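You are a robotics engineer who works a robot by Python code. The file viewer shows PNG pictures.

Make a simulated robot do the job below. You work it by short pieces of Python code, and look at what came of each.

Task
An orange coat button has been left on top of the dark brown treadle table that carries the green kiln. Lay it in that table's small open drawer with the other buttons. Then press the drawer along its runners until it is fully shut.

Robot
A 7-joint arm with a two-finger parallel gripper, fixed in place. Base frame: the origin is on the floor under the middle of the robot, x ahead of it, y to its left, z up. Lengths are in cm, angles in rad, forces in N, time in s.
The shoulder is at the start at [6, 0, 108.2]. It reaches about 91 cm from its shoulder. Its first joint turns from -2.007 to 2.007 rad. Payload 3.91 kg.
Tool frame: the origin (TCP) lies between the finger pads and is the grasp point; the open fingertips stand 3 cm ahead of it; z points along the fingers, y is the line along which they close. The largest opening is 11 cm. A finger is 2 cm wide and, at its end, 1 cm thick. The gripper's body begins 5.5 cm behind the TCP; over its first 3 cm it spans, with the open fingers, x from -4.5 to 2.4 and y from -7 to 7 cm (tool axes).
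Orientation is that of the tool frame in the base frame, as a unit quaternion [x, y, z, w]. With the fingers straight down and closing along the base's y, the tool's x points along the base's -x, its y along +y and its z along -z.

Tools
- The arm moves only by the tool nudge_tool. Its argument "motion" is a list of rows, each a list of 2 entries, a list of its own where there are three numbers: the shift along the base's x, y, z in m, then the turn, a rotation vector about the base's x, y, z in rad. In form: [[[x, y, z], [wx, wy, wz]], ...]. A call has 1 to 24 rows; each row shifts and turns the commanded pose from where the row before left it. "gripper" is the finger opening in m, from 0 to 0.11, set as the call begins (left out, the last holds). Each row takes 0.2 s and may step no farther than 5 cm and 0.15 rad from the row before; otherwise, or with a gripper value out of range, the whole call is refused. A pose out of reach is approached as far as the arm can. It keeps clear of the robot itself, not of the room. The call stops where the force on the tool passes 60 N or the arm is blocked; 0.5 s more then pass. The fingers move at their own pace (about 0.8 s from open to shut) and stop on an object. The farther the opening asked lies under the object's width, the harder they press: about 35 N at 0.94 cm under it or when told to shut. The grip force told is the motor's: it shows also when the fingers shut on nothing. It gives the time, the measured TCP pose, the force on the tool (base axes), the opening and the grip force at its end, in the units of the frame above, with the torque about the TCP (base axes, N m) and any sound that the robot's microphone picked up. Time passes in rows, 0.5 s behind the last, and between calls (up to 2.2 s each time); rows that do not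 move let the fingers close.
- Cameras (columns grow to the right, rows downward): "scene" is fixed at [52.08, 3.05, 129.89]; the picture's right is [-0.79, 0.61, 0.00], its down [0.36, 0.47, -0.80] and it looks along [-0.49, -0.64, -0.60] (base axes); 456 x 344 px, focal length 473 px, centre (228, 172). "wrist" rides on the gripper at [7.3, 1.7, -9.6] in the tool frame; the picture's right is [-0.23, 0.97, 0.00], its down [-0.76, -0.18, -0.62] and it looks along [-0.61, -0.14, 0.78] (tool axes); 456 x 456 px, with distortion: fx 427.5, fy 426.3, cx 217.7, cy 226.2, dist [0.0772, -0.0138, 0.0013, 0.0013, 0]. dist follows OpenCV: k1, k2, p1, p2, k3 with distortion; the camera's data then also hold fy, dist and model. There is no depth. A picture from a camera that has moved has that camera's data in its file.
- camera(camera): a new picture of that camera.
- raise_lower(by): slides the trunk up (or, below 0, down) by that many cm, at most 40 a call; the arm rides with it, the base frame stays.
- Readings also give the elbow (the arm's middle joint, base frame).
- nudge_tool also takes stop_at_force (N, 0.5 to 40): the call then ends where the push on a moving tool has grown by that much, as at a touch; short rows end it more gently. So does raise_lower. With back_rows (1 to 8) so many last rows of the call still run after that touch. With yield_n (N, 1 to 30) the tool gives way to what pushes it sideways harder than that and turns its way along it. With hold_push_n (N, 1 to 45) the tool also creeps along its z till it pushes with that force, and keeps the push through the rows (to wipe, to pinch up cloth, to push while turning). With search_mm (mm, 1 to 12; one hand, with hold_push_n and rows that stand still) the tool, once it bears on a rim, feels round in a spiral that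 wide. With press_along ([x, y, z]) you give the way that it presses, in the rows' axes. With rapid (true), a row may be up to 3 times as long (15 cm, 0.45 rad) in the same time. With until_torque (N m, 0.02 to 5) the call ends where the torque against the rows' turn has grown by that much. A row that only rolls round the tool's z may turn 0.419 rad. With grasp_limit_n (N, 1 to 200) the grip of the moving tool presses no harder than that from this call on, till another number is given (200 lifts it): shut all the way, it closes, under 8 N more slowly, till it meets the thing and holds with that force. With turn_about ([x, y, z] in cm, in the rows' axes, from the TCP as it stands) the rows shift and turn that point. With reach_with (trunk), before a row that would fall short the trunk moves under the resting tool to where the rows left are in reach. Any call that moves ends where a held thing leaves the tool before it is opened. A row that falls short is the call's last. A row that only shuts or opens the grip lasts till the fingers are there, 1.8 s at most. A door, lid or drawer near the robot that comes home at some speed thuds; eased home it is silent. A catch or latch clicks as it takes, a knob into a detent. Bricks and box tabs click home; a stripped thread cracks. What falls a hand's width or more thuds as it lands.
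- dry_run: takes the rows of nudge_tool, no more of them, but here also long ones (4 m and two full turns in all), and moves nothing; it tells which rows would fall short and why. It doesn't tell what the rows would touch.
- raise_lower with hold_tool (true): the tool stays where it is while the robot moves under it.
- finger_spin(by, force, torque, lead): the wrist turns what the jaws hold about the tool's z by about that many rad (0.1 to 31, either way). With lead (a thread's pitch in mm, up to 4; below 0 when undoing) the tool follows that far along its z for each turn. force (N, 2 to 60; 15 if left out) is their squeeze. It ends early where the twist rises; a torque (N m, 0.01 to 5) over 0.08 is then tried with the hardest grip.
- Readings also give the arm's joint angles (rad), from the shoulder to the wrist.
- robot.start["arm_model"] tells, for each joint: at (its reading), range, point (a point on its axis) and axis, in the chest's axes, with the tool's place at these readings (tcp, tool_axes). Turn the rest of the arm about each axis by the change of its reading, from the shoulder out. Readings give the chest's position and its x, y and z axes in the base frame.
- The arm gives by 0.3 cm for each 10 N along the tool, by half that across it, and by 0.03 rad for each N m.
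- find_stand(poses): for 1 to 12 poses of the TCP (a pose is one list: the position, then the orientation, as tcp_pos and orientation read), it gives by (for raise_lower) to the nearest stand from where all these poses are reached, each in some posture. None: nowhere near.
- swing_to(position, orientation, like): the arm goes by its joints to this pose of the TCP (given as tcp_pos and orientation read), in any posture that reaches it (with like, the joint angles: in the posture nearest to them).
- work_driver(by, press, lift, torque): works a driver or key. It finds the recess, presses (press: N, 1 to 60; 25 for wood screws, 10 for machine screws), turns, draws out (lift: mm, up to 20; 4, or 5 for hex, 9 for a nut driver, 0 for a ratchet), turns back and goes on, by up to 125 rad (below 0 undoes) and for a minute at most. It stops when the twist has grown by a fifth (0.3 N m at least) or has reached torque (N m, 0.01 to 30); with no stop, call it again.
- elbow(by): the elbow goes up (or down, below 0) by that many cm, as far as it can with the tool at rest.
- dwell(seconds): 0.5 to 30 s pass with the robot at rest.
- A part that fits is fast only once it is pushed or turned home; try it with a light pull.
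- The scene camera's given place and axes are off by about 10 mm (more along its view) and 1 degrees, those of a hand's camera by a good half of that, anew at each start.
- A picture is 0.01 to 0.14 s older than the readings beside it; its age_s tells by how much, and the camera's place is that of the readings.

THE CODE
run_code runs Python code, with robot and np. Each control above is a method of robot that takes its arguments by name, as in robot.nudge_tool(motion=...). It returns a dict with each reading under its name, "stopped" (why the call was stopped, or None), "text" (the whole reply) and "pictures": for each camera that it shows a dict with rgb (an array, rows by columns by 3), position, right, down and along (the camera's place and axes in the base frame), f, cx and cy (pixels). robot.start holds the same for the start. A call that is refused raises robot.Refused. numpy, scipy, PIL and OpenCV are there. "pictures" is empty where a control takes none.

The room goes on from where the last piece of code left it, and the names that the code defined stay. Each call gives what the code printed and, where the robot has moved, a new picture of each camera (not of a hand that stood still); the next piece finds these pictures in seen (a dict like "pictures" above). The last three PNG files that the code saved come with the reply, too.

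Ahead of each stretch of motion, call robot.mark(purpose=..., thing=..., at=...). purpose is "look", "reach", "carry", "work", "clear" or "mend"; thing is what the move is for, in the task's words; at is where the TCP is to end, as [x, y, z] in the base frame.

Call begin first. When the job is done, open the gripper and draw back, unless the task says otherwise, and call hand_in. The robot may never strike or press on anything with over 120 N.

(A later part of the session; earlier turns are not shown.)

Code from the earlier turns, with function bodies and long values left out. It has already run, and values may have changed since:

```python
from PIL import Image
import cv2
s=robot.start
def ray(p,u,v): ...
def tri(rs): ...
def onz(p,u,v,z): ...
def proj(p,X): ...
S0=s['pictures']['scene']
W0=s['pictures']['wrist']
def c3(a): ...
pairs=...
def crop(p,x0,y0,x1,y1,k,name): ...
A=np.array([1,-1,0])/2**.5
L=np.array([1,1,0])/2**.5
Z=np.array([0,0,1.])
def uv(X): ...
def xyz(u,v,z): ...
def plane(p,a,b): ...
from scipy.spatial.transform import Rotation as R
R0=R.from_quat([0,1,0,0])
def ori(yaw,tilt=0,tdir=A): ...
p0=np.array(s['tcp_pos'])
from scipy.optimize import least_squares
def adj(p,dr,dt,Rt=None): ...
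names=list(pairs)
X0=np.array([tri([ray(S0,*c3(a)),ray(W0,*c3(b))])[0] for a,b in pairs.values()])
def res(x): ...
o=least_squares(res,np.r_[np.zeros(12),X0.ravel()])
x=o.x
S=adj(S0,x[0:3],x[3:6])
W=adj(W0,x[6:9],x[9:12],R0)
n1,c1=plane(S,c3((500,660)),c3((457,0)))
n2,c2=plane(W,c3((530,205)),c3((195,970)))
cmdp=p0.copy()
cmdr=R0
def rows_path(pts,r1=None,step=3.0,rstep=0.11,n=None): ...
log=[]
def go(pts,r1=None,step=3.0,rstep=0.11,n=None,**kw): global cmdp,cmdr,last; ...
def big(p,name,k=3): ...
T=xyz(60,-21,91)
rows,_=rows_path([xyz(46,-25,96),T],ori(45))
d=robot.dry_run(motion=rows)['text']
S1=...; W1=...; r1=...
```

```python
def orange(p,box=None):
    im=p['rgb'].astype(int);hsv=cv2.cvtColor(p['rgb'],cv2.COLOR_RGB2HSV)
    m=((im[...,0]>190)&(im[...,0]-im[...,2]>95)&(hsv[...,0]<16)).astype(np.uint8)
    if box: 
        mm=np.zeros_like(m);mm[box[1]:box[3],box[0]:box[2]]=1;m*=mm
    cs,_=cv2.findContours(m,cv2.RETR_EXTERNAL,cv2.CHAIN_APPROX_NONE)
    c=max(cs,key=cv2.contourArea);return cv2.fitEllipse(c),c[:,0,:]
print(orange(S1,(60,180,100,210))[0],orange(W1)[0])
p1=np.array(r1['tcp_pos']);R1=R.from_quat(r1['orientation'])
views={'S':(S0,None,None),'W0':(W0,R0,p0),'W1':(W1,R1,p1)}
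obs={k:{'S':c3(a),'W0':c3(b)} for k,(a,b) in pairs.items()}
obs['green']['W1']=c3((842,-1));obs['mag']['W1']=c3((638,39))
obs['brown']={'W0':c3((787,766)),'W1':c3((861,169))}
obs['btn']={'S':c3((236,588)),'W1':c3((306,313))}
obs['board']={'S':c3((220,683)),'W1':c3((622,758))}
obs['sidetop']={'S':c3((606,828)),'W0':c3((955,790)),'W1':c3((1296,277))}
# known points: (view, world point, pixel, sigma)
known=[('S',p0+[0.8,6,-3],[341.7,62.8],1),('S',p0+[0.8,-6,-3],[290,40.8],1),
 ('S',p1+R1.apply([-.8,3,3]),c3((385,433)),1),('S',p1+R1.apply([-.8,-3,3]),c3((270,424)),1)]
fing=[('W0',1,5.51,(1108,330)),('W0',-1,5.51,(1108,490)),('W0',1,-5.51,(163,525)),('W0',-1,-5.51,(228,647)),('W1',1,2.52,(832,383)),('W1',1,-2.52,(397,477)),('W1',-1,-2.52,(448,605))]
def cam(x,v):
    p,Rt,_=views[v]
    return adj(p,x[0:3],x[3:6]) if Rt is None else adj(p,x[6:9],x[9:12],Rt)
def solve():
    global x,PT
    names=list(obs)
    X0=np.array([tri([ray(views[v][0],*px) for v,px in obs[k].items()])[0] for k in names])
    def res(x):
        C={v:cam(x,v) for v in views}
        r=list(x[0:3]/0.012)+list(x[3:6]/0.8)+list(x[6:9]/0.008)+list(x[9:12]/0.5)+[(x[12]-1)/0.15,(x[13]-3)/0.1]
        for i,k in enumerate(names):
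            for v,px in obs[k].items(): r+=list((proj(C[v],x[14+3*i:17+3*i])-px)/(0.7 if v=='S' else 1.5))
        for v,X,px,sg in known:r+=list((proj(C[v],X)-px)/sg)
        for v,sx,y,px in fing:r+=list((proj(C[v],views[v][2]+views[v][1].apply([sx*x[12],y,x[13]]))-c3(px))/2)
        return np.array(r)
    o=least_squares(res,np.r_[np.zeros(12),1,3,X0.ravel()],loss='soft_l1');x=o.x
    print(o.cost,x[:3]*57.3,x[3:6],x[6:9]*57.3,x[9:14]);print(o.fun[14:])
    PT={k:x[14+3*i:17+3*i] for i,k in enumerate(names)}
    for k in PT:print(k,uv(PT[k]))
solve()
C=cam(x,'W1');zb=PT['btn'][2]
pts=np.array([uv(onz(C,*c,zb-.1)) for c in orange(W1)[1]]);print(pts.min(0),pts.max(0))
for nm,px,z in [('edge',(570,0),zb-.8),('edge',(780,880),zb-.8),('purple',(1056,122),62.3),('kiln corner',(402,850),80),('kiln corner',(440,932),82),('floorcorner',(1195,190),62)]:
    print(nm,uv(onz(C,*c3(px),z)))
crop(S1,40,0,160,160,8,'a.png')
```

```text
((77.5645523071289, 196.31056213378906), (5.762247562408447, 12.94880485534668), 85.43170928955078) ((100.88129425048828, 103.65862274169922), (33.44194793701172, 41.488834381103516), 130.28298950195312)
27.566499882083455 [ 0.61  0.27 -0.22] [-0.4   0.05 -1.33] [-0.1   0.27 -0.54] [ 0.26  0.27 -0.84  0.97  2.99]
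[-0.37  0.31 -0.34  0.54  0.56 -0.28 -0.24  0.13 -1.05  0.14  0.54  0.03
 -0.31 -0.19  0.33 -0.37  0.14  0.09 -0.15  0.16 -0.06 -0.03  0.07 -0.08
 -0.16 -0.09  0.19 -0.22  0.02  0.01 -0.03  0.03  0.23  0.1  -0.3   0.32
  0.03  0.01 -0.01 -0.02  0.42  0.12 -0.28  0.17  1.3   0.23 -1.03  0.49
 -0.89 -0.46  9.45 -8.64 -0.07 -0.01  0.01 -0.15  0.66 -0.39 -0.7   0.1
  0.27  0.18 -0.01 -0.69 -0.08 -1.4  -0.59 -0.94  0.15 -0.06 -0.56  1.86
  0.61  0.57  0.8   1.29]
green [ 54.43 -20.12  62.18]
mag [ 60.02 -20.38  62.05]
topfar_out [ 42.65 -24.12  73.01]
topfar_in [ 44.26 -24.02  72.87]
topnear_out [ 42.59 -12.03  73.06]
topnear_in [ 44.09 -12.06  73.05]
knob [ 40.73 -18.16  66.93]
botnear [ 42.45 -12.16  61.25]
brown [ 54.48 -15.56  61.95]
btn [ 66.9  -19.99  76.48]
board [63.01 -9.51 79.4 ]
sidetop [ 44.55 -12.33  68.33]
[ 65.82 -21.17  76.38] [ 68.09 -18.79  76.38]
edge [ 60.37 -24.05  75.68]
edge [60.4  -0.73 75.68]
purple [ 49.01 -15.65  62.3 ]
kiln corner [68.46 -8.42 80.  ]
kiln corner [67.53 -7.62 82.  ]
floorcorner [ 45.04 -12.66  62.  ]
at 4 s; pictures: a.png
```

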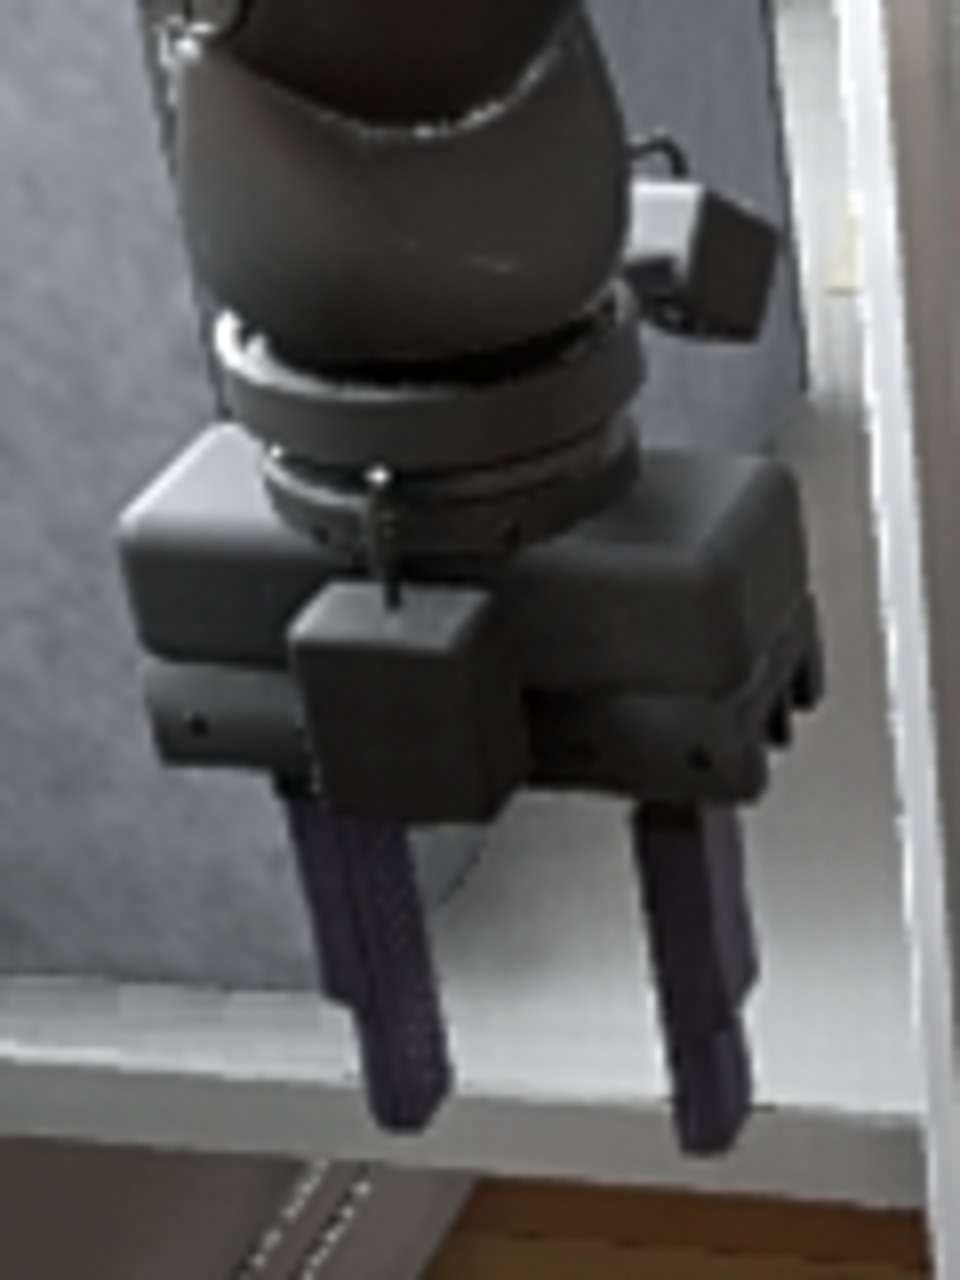

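```python
del obs['sidetop']['W0'];solve()
B=PT['btn'].copy()
robot.mark(purpose='reach',thing='orange coat button',at=[float(B[0]),float(B[1]),79.1])
go([np.array([B[0],B[1],87.5])-A*1.0,[B[0],B[1],81.5]],step=2.5,gripper=0.042)
S2=robot.camera(camera='scene')['pictures']['scene'];W2=robot.camera(camera='wrist')['pictures']['wrist'];r2=last
crop(S2,10,70,140,230,8,'s.png');big(W2,'w.png')
```

```text
10.853550571054491 [ 0.58  0.28 -0.23] [-0.36  0.08 -1.35] [-0.14  0.2  -0.49] [ 0.27  0.27 -0.85  0.97  2.98]
[-0.35  0.24 -0.22  0.41  0.45 -0.25 -0.21  0.07 -0.91  0.01  0.45  0.1
 -0.4  -0.23  0.41 -0.47  0.05  0.03 -0.06  0.06 -0.17 -0.09  0.21 -0.23
 -0.26 -0.14  0.33 -0.37 -0.06 -0.03  0.07 -0.07  0.15  0.07 -0.19  0.21
  0.09  0.03 -0.03 -0.05  0.49  0.14 -0.32  0.19  1.27  0.23 -1.01  0.48
 -0.31  0.09  0.25 -0.1  -0.03 -0.2   0.63 -0.4  -0.62  0.03  0.36  0.12
 -0.07 -0.79 -0.12 -1.54 -0.55 -0.86  0.2  -0.05 -0.59  1.82  0.63  0.6
  0.83  1.26]
green [ 54.43 -20.09  62.22]
mag [ 60.02 -20.34  62.08]
topfar_out [ 42.67 -24.09  73.03]
topfar_in [ 44.27 -23.99  72.89]
topnear_out [ 42.6  -11.99  73.09]
topnear_in [ 44.11 -12.02  73.07]
knob [ 40.75 -18.12  66.96]
botnear [ 42.47 -12.11  61.29]
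brown [ 54.48 -15.55  62.07]
btn [ 66.9  -19.98  76.47]
board [63.02 -9.48 79.41]
sidetop [ 44.48 -12.26  68.29]
time: 6.5
tcp_pos: [33.15, -61.38, 81.52]
orientation: [-0.381, 0.925, 0.002, 0.0]
contact_force: [-0.8, 0.4, -0.6]
torque: [-0.01, -0.01, 0.03]
gripper_width: 4.24
grasp_force: 0.1
joint angles: [1.138, 1.306, -0.049, 0.803, 0.052, 1.037, -1.958]
elbow: [22.15, -35.12, 114.75]
joints allow a turn about the tool's z of: [5.236, -1.222]
trunk travel left (down, up): [-66.7, 32.3]
chest position: [0.1, 0.01, 108.16]
chest axes: [[1.0, 0.0003, -0.0002], [-0.0003, 1.0, 0.0001], [0.0002, -0.0001, 1.0]]
stopped None uv [ 66.84 -19.96  81.52]
at 6 s; pictures: scene, wrist, s.png, w.png
```

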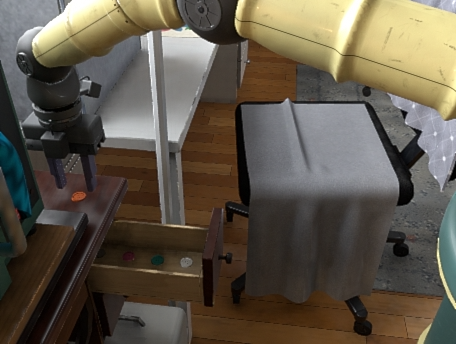

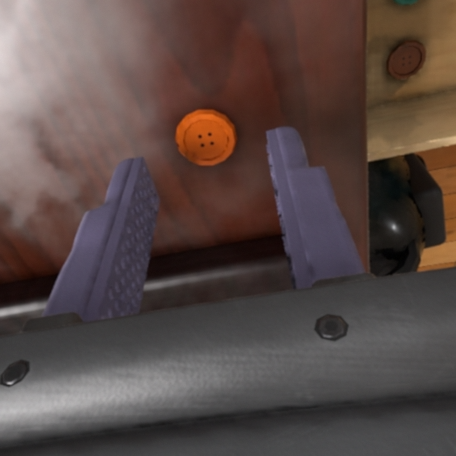

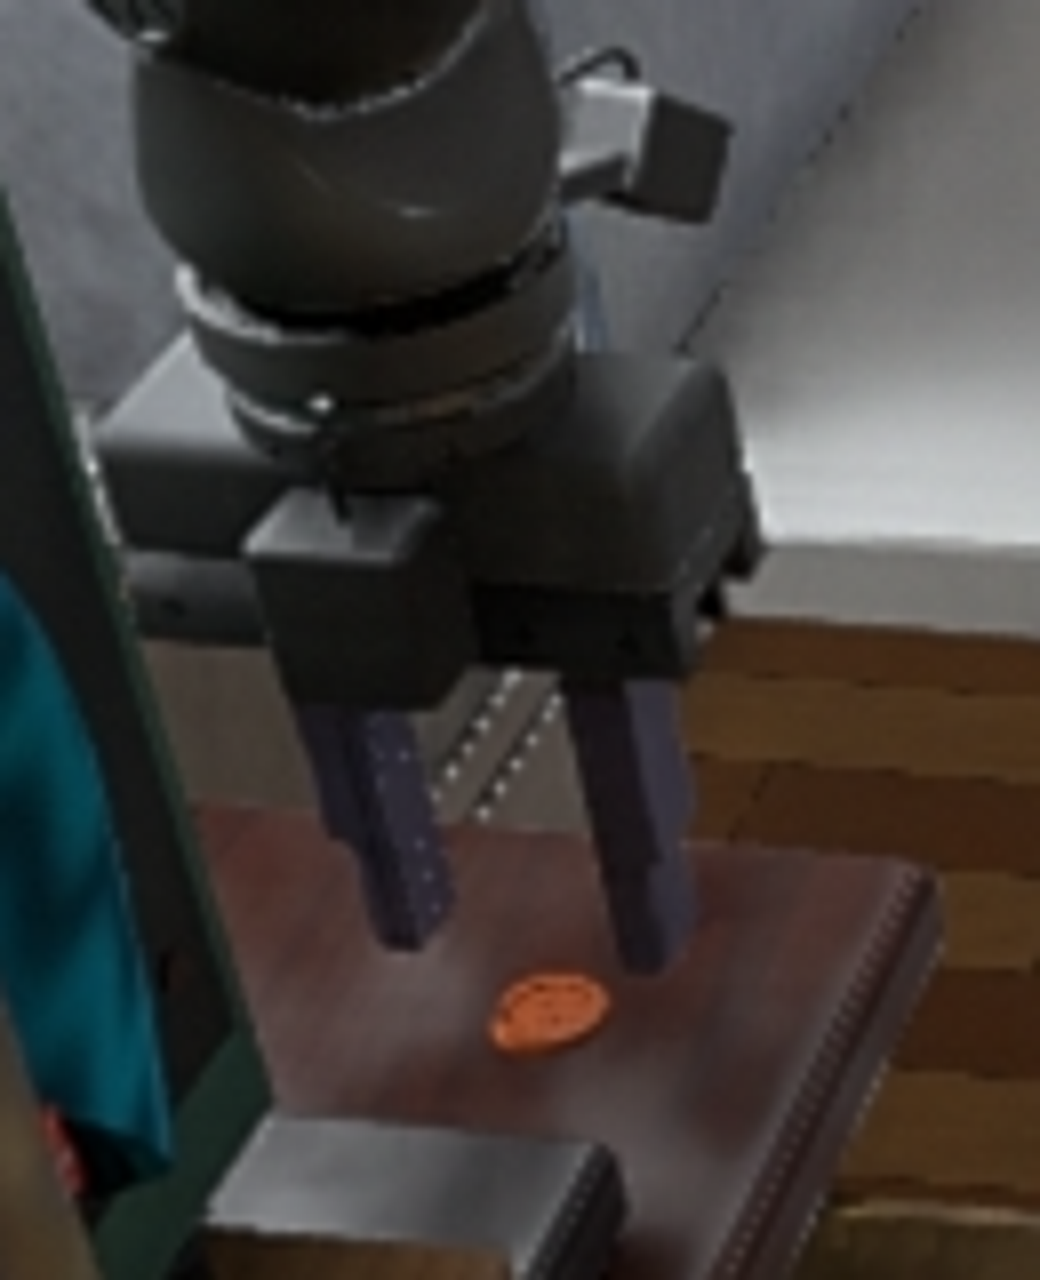

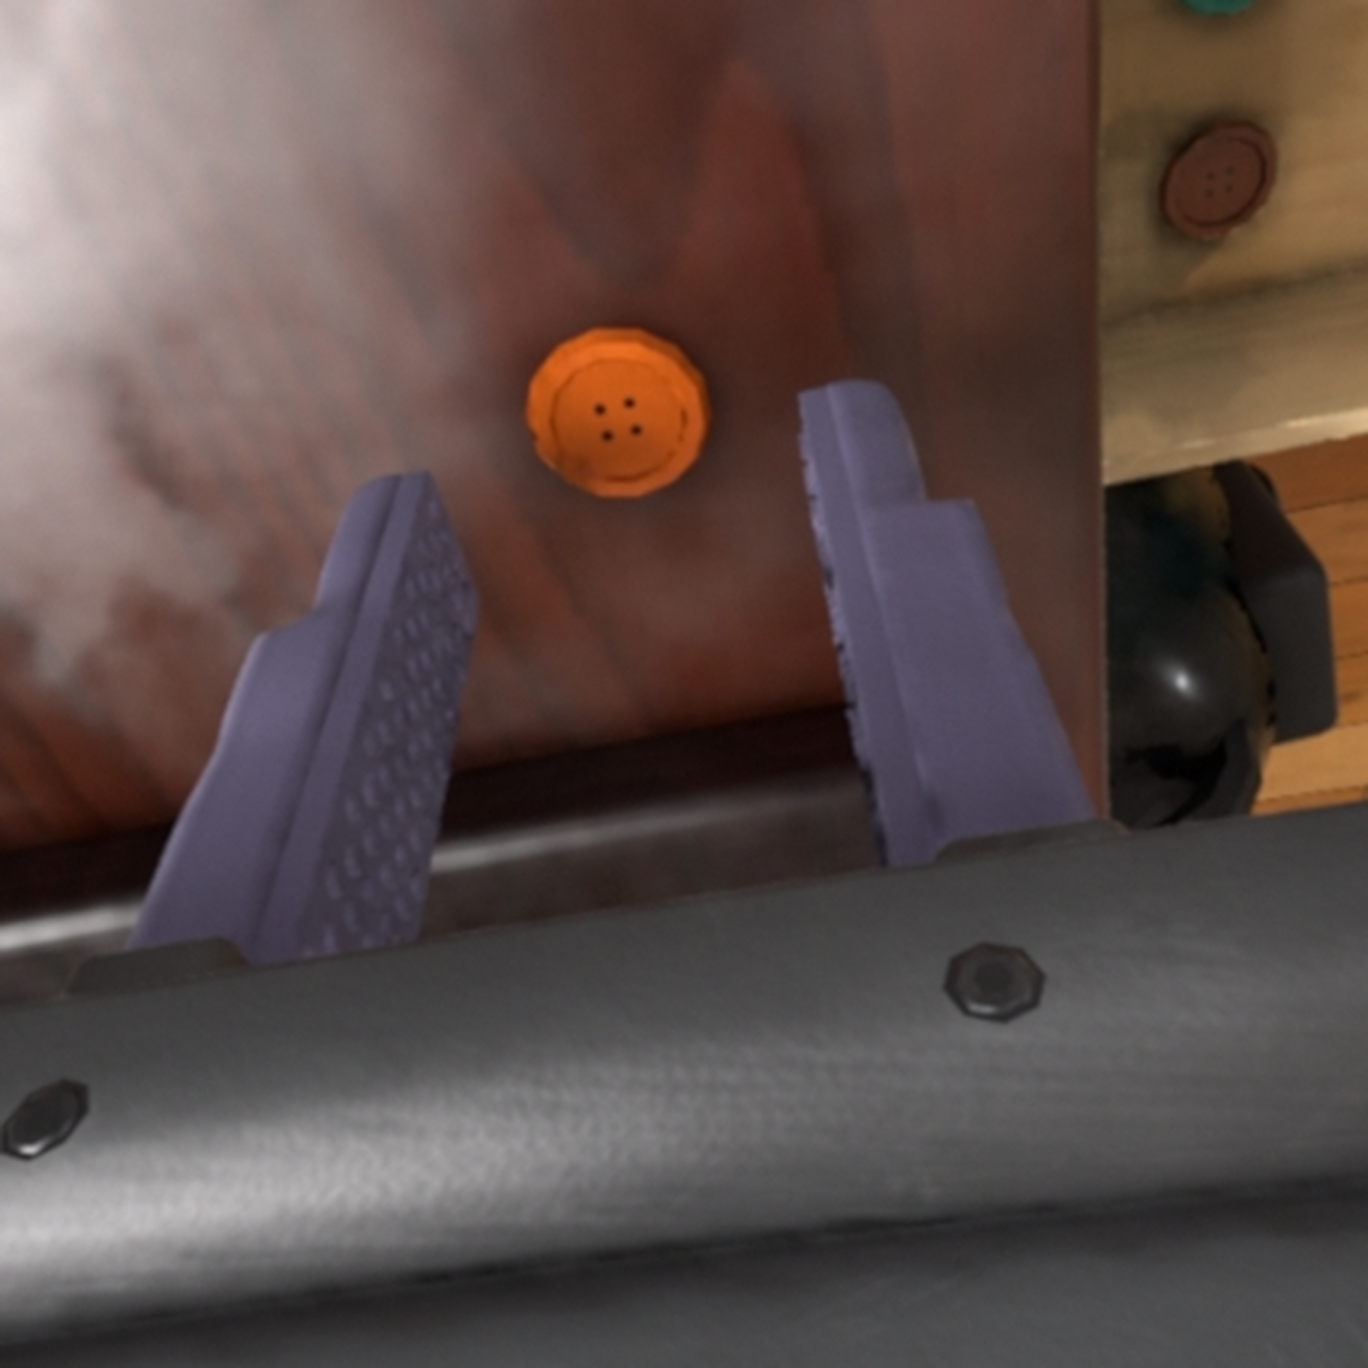

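```python
p2=np.array(r2['tcp_pos']);R2=R.from_quat(r2['orientation'])
views['W2']=(W2,R2,p2)
obs['btn']['W2']=c3((618,419));obs['brown']['W2']=c3((1220,181))
fing+=[('W2',1,2.12,(798,393)),('W2',1,-2.12,(430,470)),('W2',-1,-2.12,(480,600))]
known+=[('S',p2+R2.apply([-.9,2.6,3]),(10+642/8-.5,70+975/8-.5),.7),('S',p2+R2.apply([-.9,-2.6,3]),(10+403/8-.5,70+950/8-.5),.7)]
solve()
C=cam(x,'W2');zb=PT['btn'][2]
for px in [(528,415),(709,410),(625,497),(612,340),(612,326)]:print(uv(onz(C,*c3(px),zb)))
print(uv(tri([ray(cam(x,'W1'),*obs['btn']['W1']),ray(C,*obs['btn']['W2'])])[0]))
print('edge',uv(onz(C,*c3((1102,20)),75)),uv(onz(C,*c3((1107,800)),75)))
print('sidewall',uv(onz(C,*c3((1110,478)),68.3)),uv(onz(C,*c3((1360,420)),68.3)))
```

```text
12.064692872220705 [ 0.62  0.25 -0.2 ] [-0.4   0.1  -1.29] [-0.09  0.23 -0.52] [ 0.29  0.27 -0.84  0.96  2.98]
[-0.38  0.24 -0.25  0.39  0.49 -0.25 -0.25  0.07 -0.95 -0.    0.49  0.09
 -0.39 -0.23  0.41 -0.46  0.06  0.04 -0.06  0.07 -0.15 -0.08  0.18 -0.2
 -0.24 -0.13  0.3  -0.34 -0.06 -0.03  0.07 -0.08  0.15  0.07 -0.19  0.2
  0.2  -0.07 -0.33  0.36  0.15 -0.29  0.24  0.2  -0.61  0.12  0.23 -0.01
  1.28  0.23 -1.02  0.48 -0.35  0.1   0.28 -0.12 -0.04 -0.19  0.65 -0.43
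 -0.62  0.01  0.38  0.09  0.1  -0.36  0.14  0.3   0.07 -0.3   0.   -1.33
 -0.34 -0.58  0.27  0.03 -0.44  2.24  0.82  0.93  0.9   1.37 -0.97 -0.12
 -0.08 -0.64 -0.02 -0.1 ]
green [ 54.45 -20.11  62.15]
mag [ 60.04 -20.36  62.02]
topfar_out [ 42.67 -24.11  73.  ]
topfar_in [ 44.27 -24.01  72.85]
topnear_out [ 42.59 -12.01  73.05]
topnear_in [ 44.1  -12.04  73.03]
knob [ 40.74 -18.14  66.91]
botnear [ 42.46 -12.13  61.23]
brown [ 54.53 -15.49  61.88]
btn [ 66.96 -20.    76.43]
board [63.03 -9.49 79.39]
sidetop [ 44.48 -12.28  68.24]
[ 68.11 -20.32  76.43]
[ 65.79 -19.85  76.43]
[ 67.16 -18.84  76.43]
[ 66.78 -21.07  76.43]
[ 66.74 -21.25  76.43]
[ 67.   -19.9   76.19]
edge [ 60.47 -22.93  75.  ] [ 60.48 -10.05  75.  ]
sidewall [ 58.59 -12.43  68.3 ] [ 53.89 -12.63  68.3 ]
at 6 s; pictures: none, as the robot has not moved
```

```python
tgt=xyz(66.97,-19.96,0);dxy=(tgt-p2)/100;dxy[2]=0
rows=[[[dxy[0]/4,dxy[1]/4,-d/100],[0,0,0]] for d in (.4,.5,.5,.35)]+[[[0,0,-.002],[0,0,0]]]+[[[0,0,-.001],[0,0,0]]]*11+[[[0,0,.0008],[0,0,0]]]
last=robot.nudge_tool(motion=rows,stop_at_force=3,back_rows=1);print(last['text'],last['stopped'])
W3=robot.camera(camera='wrist')['pictures']['wrist'];S3=robot.camera(camera='scene')['pictures']['scene'];big(W3,'w.png');crop(S3,40,160,120,230,12,'s.png')
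```

```text
time: 10.1
tcp_pos: [33.21, -61.47, 79.14]
orientation: [-0.381, 0.925, 0.002, 0.0]
contact_force: [0.2, -1.0, 0.2]
torque: [0.0, -0.01, 0.0]
gripper_width: 4.24
grasp_force: 0.0
joint angles: [1.138, 1.356, -0.045, 0.766, 0.051, 1.023, -1.957]
elbow: [22.07, -35.33, 112.77]
joints allow a turn about the tool's z of: [5.236, -1.222]
a touch in row 12; it went on from row 17
trunk travel left (down, up): [-66.7, 32.3]
chest position: [0.12, 0.01, 108.16]
chest axes: [[1.0, -0.0005, -0.0002], [0.0005, 1.0, 0.0001], [0.0002, -0.0001, 1.0]] None
at 10 s; pictures: scene, wrist, w.png, s.png
```

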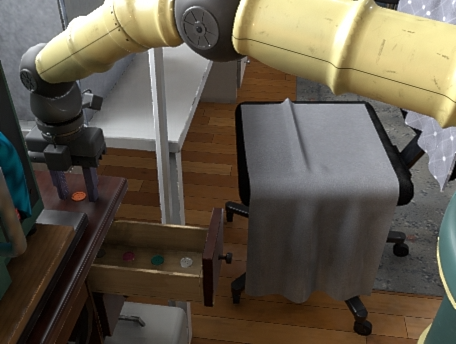

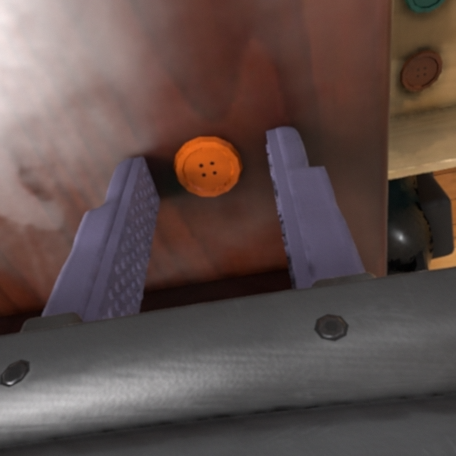

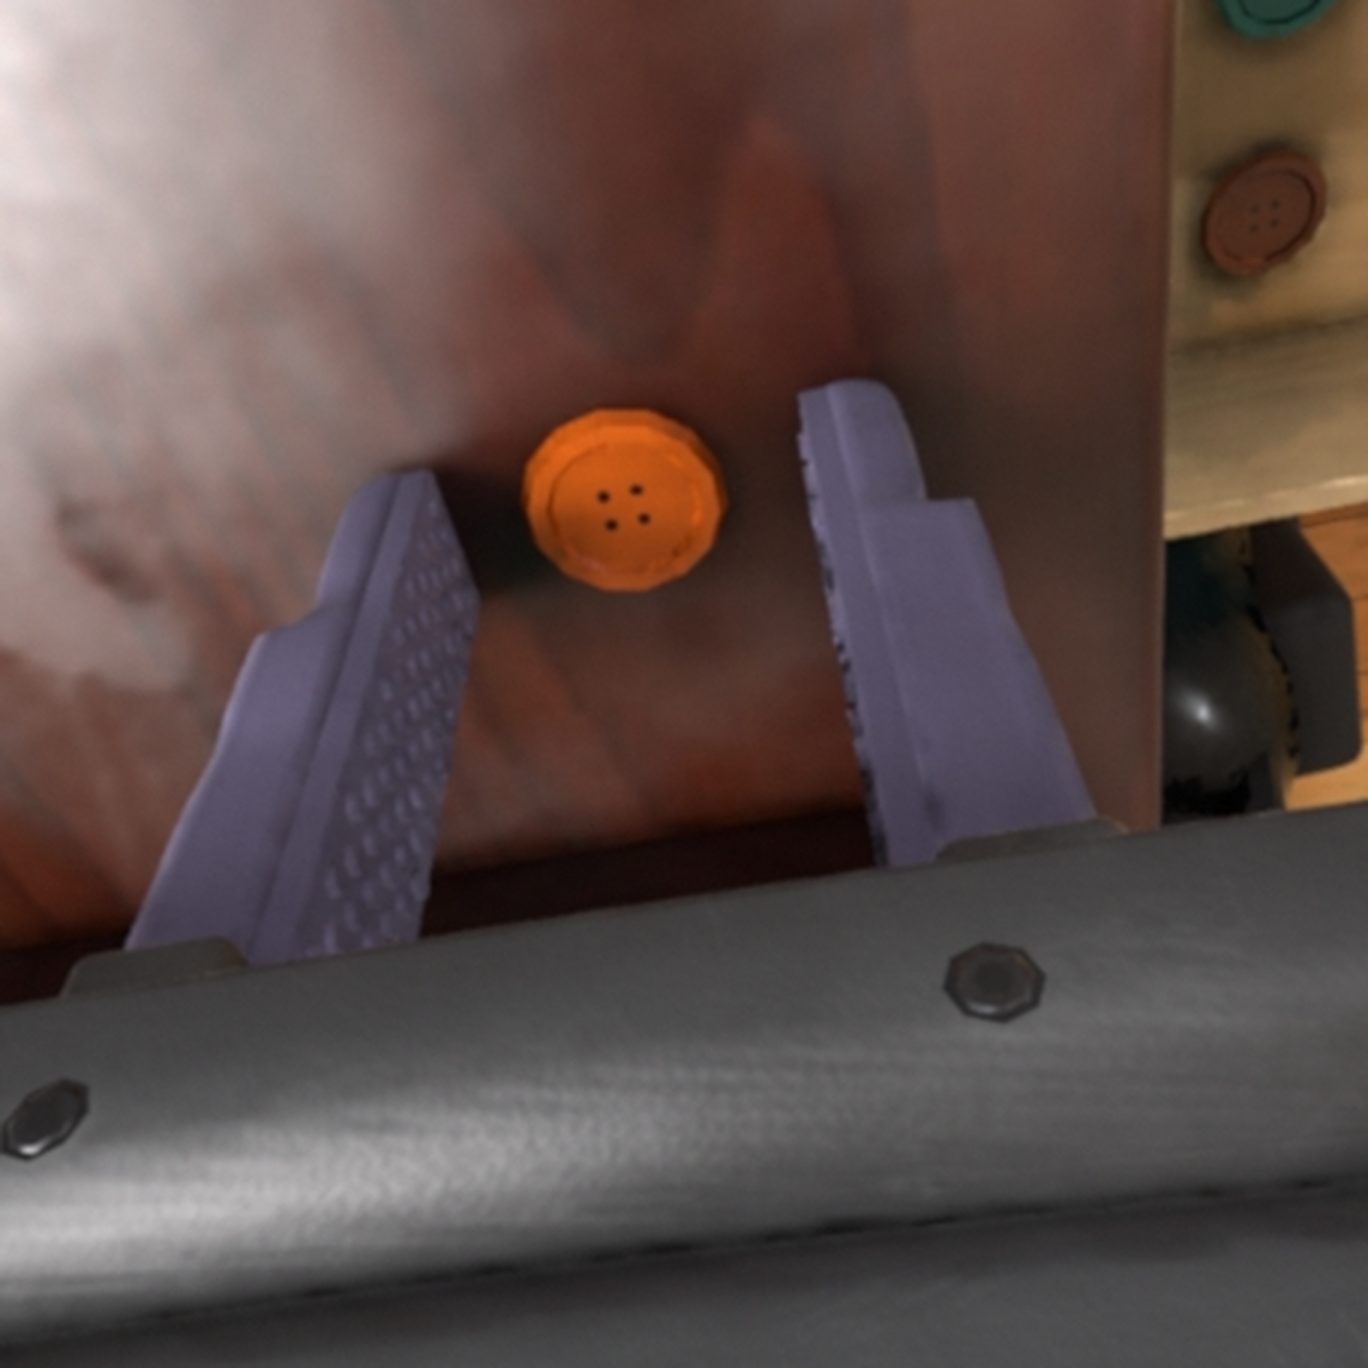

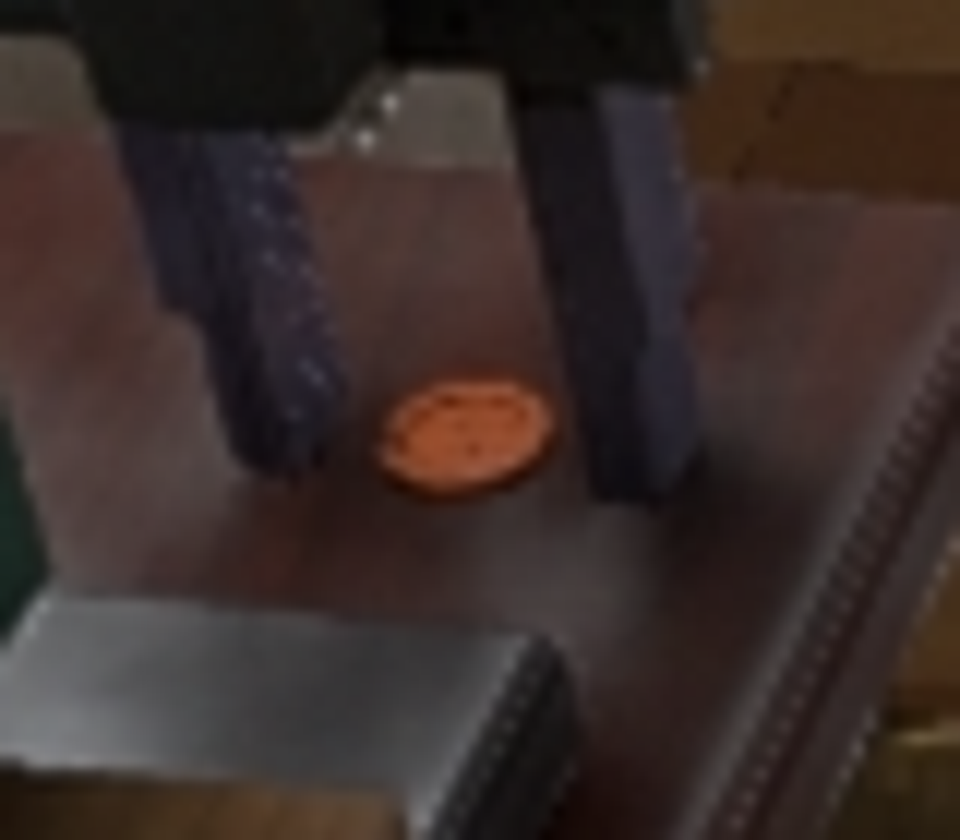

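```python
cmdp=np.array(last['tcp_pos'])
zero=[[0,0,0],[0,0,0]]
last=robot.nudge_tool(motion=[zero],gripper=0.0,grasp_limit_n=14);print(last['text'],last['stopped'])
W4=robot.camera(camera='wrist')['pictures']['wrist'];big(W4,'w.png')
C=cam(x,'S')
print('white',uv(onz(C,*c3((559,787)),62.1)))
print('far wall top',uv(onz(C,*c3((560,681)),68.3)),uv(onz(C,*c3((350,661)),68.3)),'near',uv(onz(C,*c3((590,827)),68.3)),uv(onz(C,*c3((290,797)),68.3)))
# body width from scene view 1
for px in [(160,765),(760,800)]:
    o,d=ray(C,40+px[0]/8-.5,px[1]/8-.5);t=((p1@L+2.4)-o@L)/(d@L);print(uv(o+t*d)-uv(p1))
for px in [(120,540),(720,570)]:
    o,d=ray(C,40+px[0]/8-.5,px[1]/8-.5);t=((p1@L+2.4)-o@L)/(d@L);print(uv(o+t*d)-uv(p1))
```

```text
time: 11.4
tcp_pos: [33.21, -61.5, 79.17]
orientation: [-0.381, 0.925, 0.002, 0.0]
contact_force: [-0.6, 0.3, -0.2]
mean force: [-0.02, 0.15, -0.02]
torque: [0.0, 0.02, 0.01]
gripper_width: 2.31
grasp_force: 12.9
joint angles: [1.138, 1.358, -0.045, 0.763, 0.051, 1.025, -1.957]
elbow: [22.21, -35.33, 112.72]
joints allow a turn about the tool's z of: [5.236, -1.222]
trunk travel left (down, up): [-66.7, 32.3]
chest position: [0.09, -0.0, 108.16]
chest axes: [[1.0, -0.0002, -0.0002], [0.0002, 1.0, 0.0002], [0.0002, -0.0002, 1.0]] None
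white [ 48.93 -20.37  62.1 ]
far wall top [ 49.18 -23.35  68.3 ] [ 62.46 -23.36  68.3 ] near [ 45.32 -12.22  68.3 ] [ 62.31 -12.13  68.3 ]
[5.44 2.4  5.64]
[-5.57  2.4   5.78]
[5.24 2.4  9.96]
[-5.37  2.4  10.12]
at 11 s; pictures: scene, wrist, w.png
```

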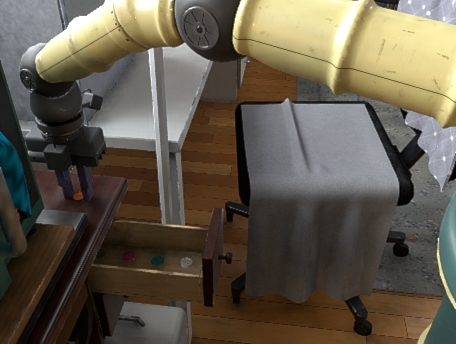

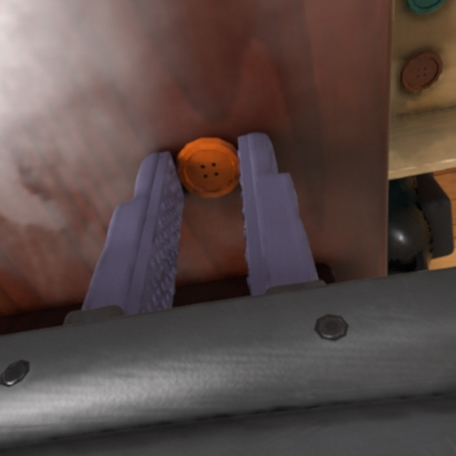

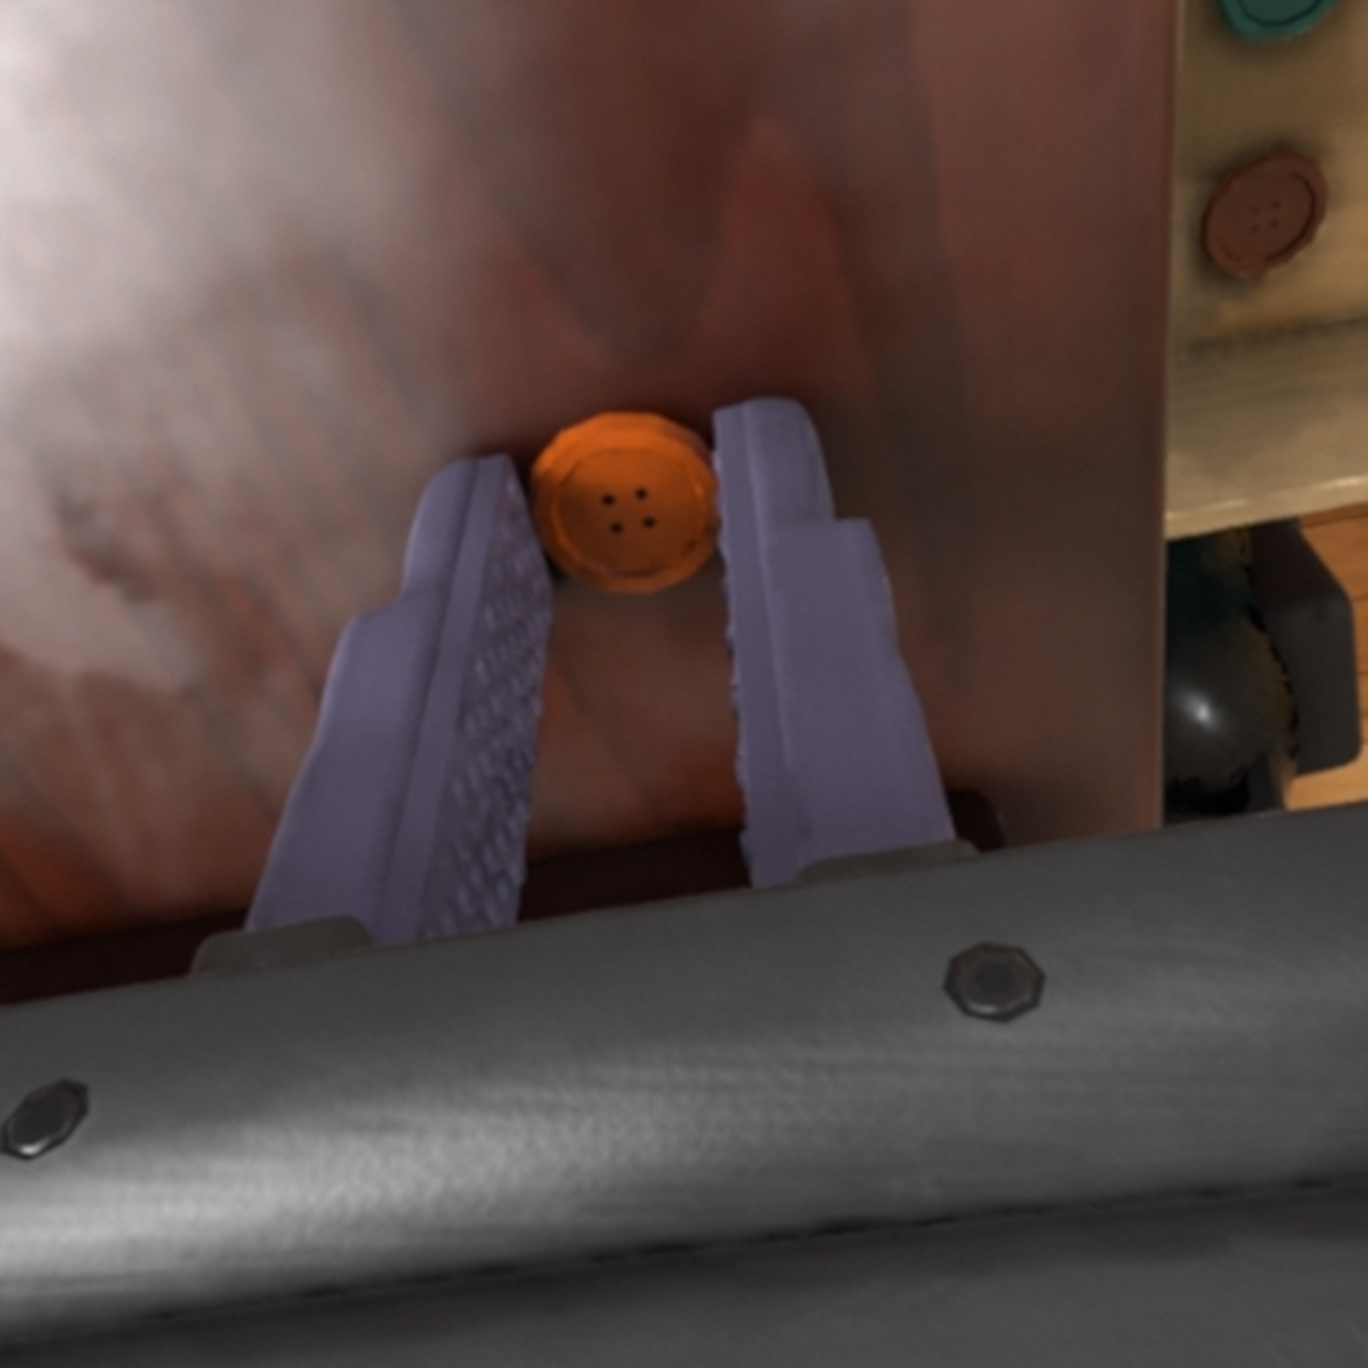

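```python
robot.mark(purpose='carry',thing='orange coat button',at=[float(a) for a in xyz(51.5,-17.8,64.8)])
go([xyz(66.8,-19.96,83.5),xyz(51.5,-17.8,83.5),xyz(51.5,-17.8,69)],step=2.6)
S5=robot.camera(camera='scene')['pictures']['scene'];W5=robot.camera(camera='wrist')['pictures']['wrist'];r5=last
crop(S5,80,130,250,320,6,'s.png');big(W5,'w.png')
```

```text
time: 15.3
tcp_pos: [23.9, -48.99, 69.04]
orientation: [-0.382, 0.924, 0.001, -0.001]
contact_force: [-0.1, 0.1, 0.1]
torque: [-0.01, -0.02, 0.03]
gripper_width: 2.31
grasp_force: 12.9
joint angles: [1.218, 1.232, -0.005, 1.555, 0.009, 0.358, -2.011]
elbow: [19.03, -35.84, 117.55]
joints allow a turn about the tool's z of: [5.934, -1.92]
trunk travel left (down, up): [-66.7, 32.3]
chest position: [0.09, 0.01, 108.16]
chest axes: [[1.0, 0.0001, -0.0001], [-0.0001, 1.0, 0.0001], [0.0001, -0.0001, 1.0]]
stopped None uv [ 51.54 -17.74  69.04]
at 15 s; pictures: scene, wrist, s.png, w.png
```

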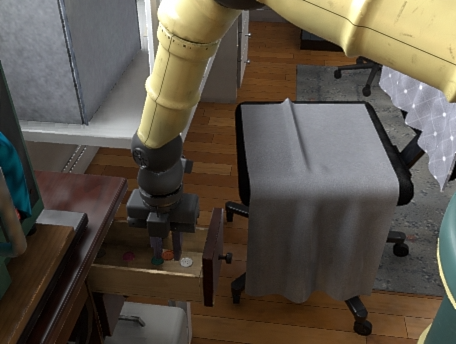

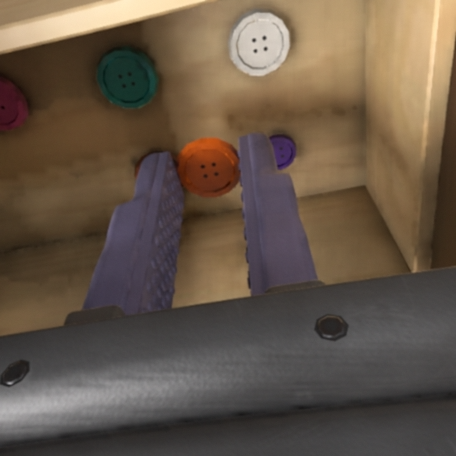

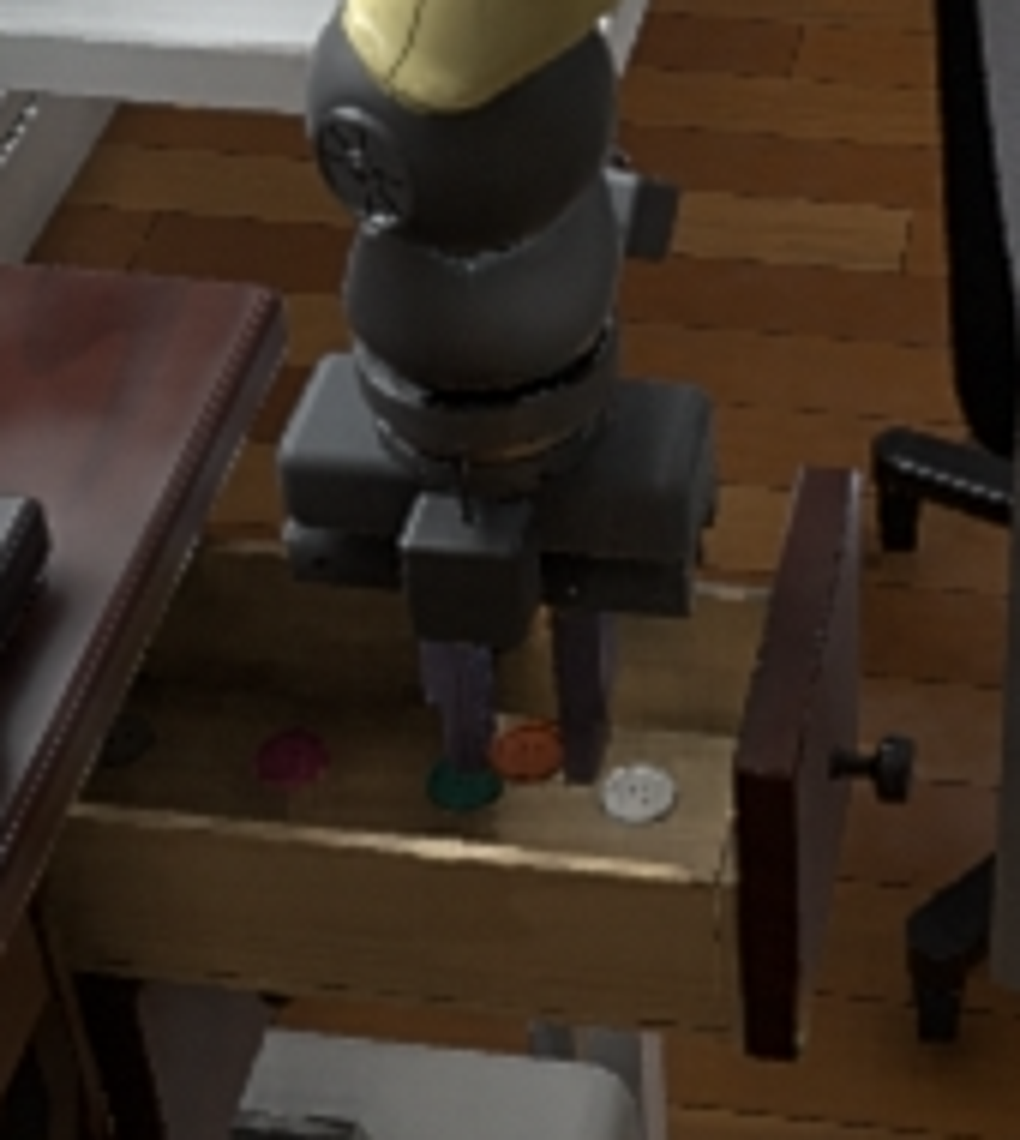

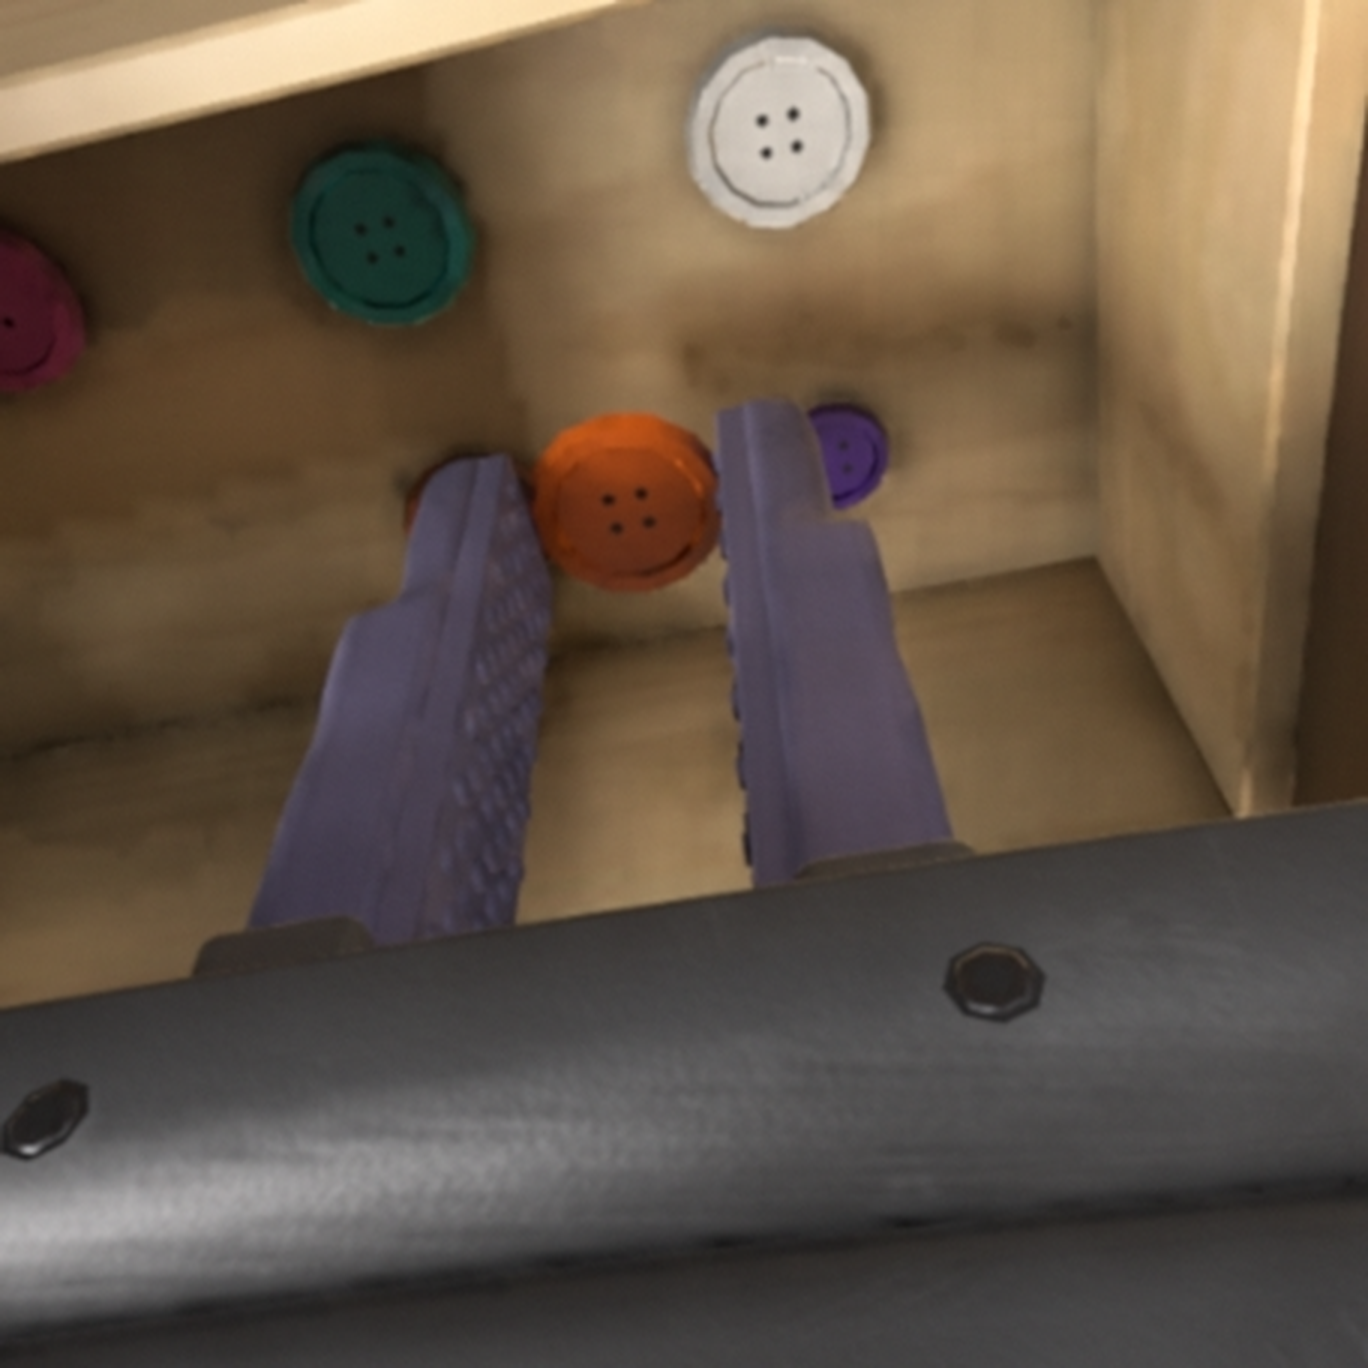

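```python
p5=np.array(r5['tcp_pos']);R5=R.from_quat(r5['orientation'])
views['W5']=(W5,R5,p5)
obs['green']['W5']=c3((380,240));obs['white']={'S':c3((559,787)),'W5':c3((779,133))}
obs['purple']={'W1':c3((1056,123)),'W5':c3((834,459))}
obs['floorc']={'W1':c3((1195,188)),'W5':c3((1097,558))}
solve()
```

```text
13.19168665961979 [ 0.84  0.2  -0.2 ] [-0.42  0.01 -0.98] [-0.18  0.39 -0.52] [ 0.25  0.24 -0.88  0.96  2.96]
[ 0.13  0.48 -0.47 -0.07  0.64 -0.82 -0.32  0.44 -0.19  0.08 -1.12  0.02
  0.47  0.12 -0.38 -0.22  0.39 -0.44  0.08  0.05 -0.09  0.1  -0.11 -0.06
  0.13 -0.14 -0.19 -0.11  0.24 -0.26 -0.05 -0.02  0.06 -0.06  0.17  0.08
 -0.22  0.23  0.19  0.   -0.2   0.52  0.08 -0.43  0.07  0.12 -0.52  0.4
  0.27 -0.23  1.33  0.23 -1.05  0.49 -0.33  0.1   0.26 -0.11  0.1  -0.
 -0.04  0.02  0.41  0.27 -0.21 -0.14  0.07  0.02 -0.04 -0.01 -0.28  0.11
  0.5  -0.4  -0.73  0.07  0.3   0.09 -0.06 -0.62  0.01 -0.02  0.09 -0.38
  0.05 -1.46 -0.27 -0.54  0.28  0.04 -0.37  2.18  0.9   0.93  0.95  1.35
 -0.9  -0.18  0.   -0.65  0.02 -0.14]
green [ 54.36 -20.19  61.92]
mag [ 60.02 -20.4   61.86]
topfar_out [ 42.61 -24.13  72.95]
topfar_in [ 44.22 -24.03  72.8 ]
topnear_out [ 42.54 -12.04  73.  ]
topnear_in [ 44.05 -12.07  72.98]
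knob [ 40.67 -18.15  66.85]
botnear [ 42.39 -12.14  61.13]
brown [ 54.47 -15.5   61.77]
btn [ 66.96 -19.99  76.39]
board [63.02 -9.51 79.36]
sidetop [ 44.42 -12.3   68.18]
white [ 48.86 -20.37  61.99]
purple [ 48.79 -15.45  61.74]
floorc [ 44.9  -12.65  61.7 ]
at 15 s; pictures: none, as the robot has not moved
```

```python
dxy=(xyz(51.3,-17.78,0)-p5)/100
rows=[[[dxy[0]/7,dxy[1]/7,-.005],[0,0,0]]]*7+[[[0,0,-.003],[0,0,0]],[[0,0,-.002],[0,0,0]]]+[[[0,0,-.001],[0,0,0]]]*11+[[[0,0,.0008],[0,0,0]]]
last=robot.nudge_tool(motion=rows,stop_at_force=3,back_rows=1);print(last['text'],last['stopped'],uv(np.array(last['tcp_pos'])))
W6=robot.camera(camera='wrist')['pictures']['wrist'];S6=robot.camera(camera='scene')['pictures']['scene'];big(W6,'w.png');crop(S6,80,130,250,320,6,'s.png')
```

```text
time: 19.0
tcp_pos: [23.67, -48.92, 64.81]
orientation: [-0.381, 0.925, 0.002, -0.001]
contact_force: [-0.6, -0.1, -0.2]
torque: [0.01, 0.02, 0.01]
gripper_width: 2.31
grasp_force: 12.4
joint angles: [1.223, 1.332, -0.002, 1.489, -0.002, 0.325, -2.005]
elbow: [18.86, -36.41, 113.88]
joints allow a turn about the tool's z of: [5.934, -1.92]
a touch in row 14; it went on from row 21
trunk travel left (down, up): [-66.7, 32.3]
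chest position: [0.09, 0.01, 108.16]
chest axes: [[1.0, 0.0001, -0.0001], [-0.0001, 1.0, 0.0001], [0.0001, -0.0001, 1.0]] None [ 51.33 -17.85  64.81]
at 19 s; pictures: scene, wrist, w.png, s.png
```

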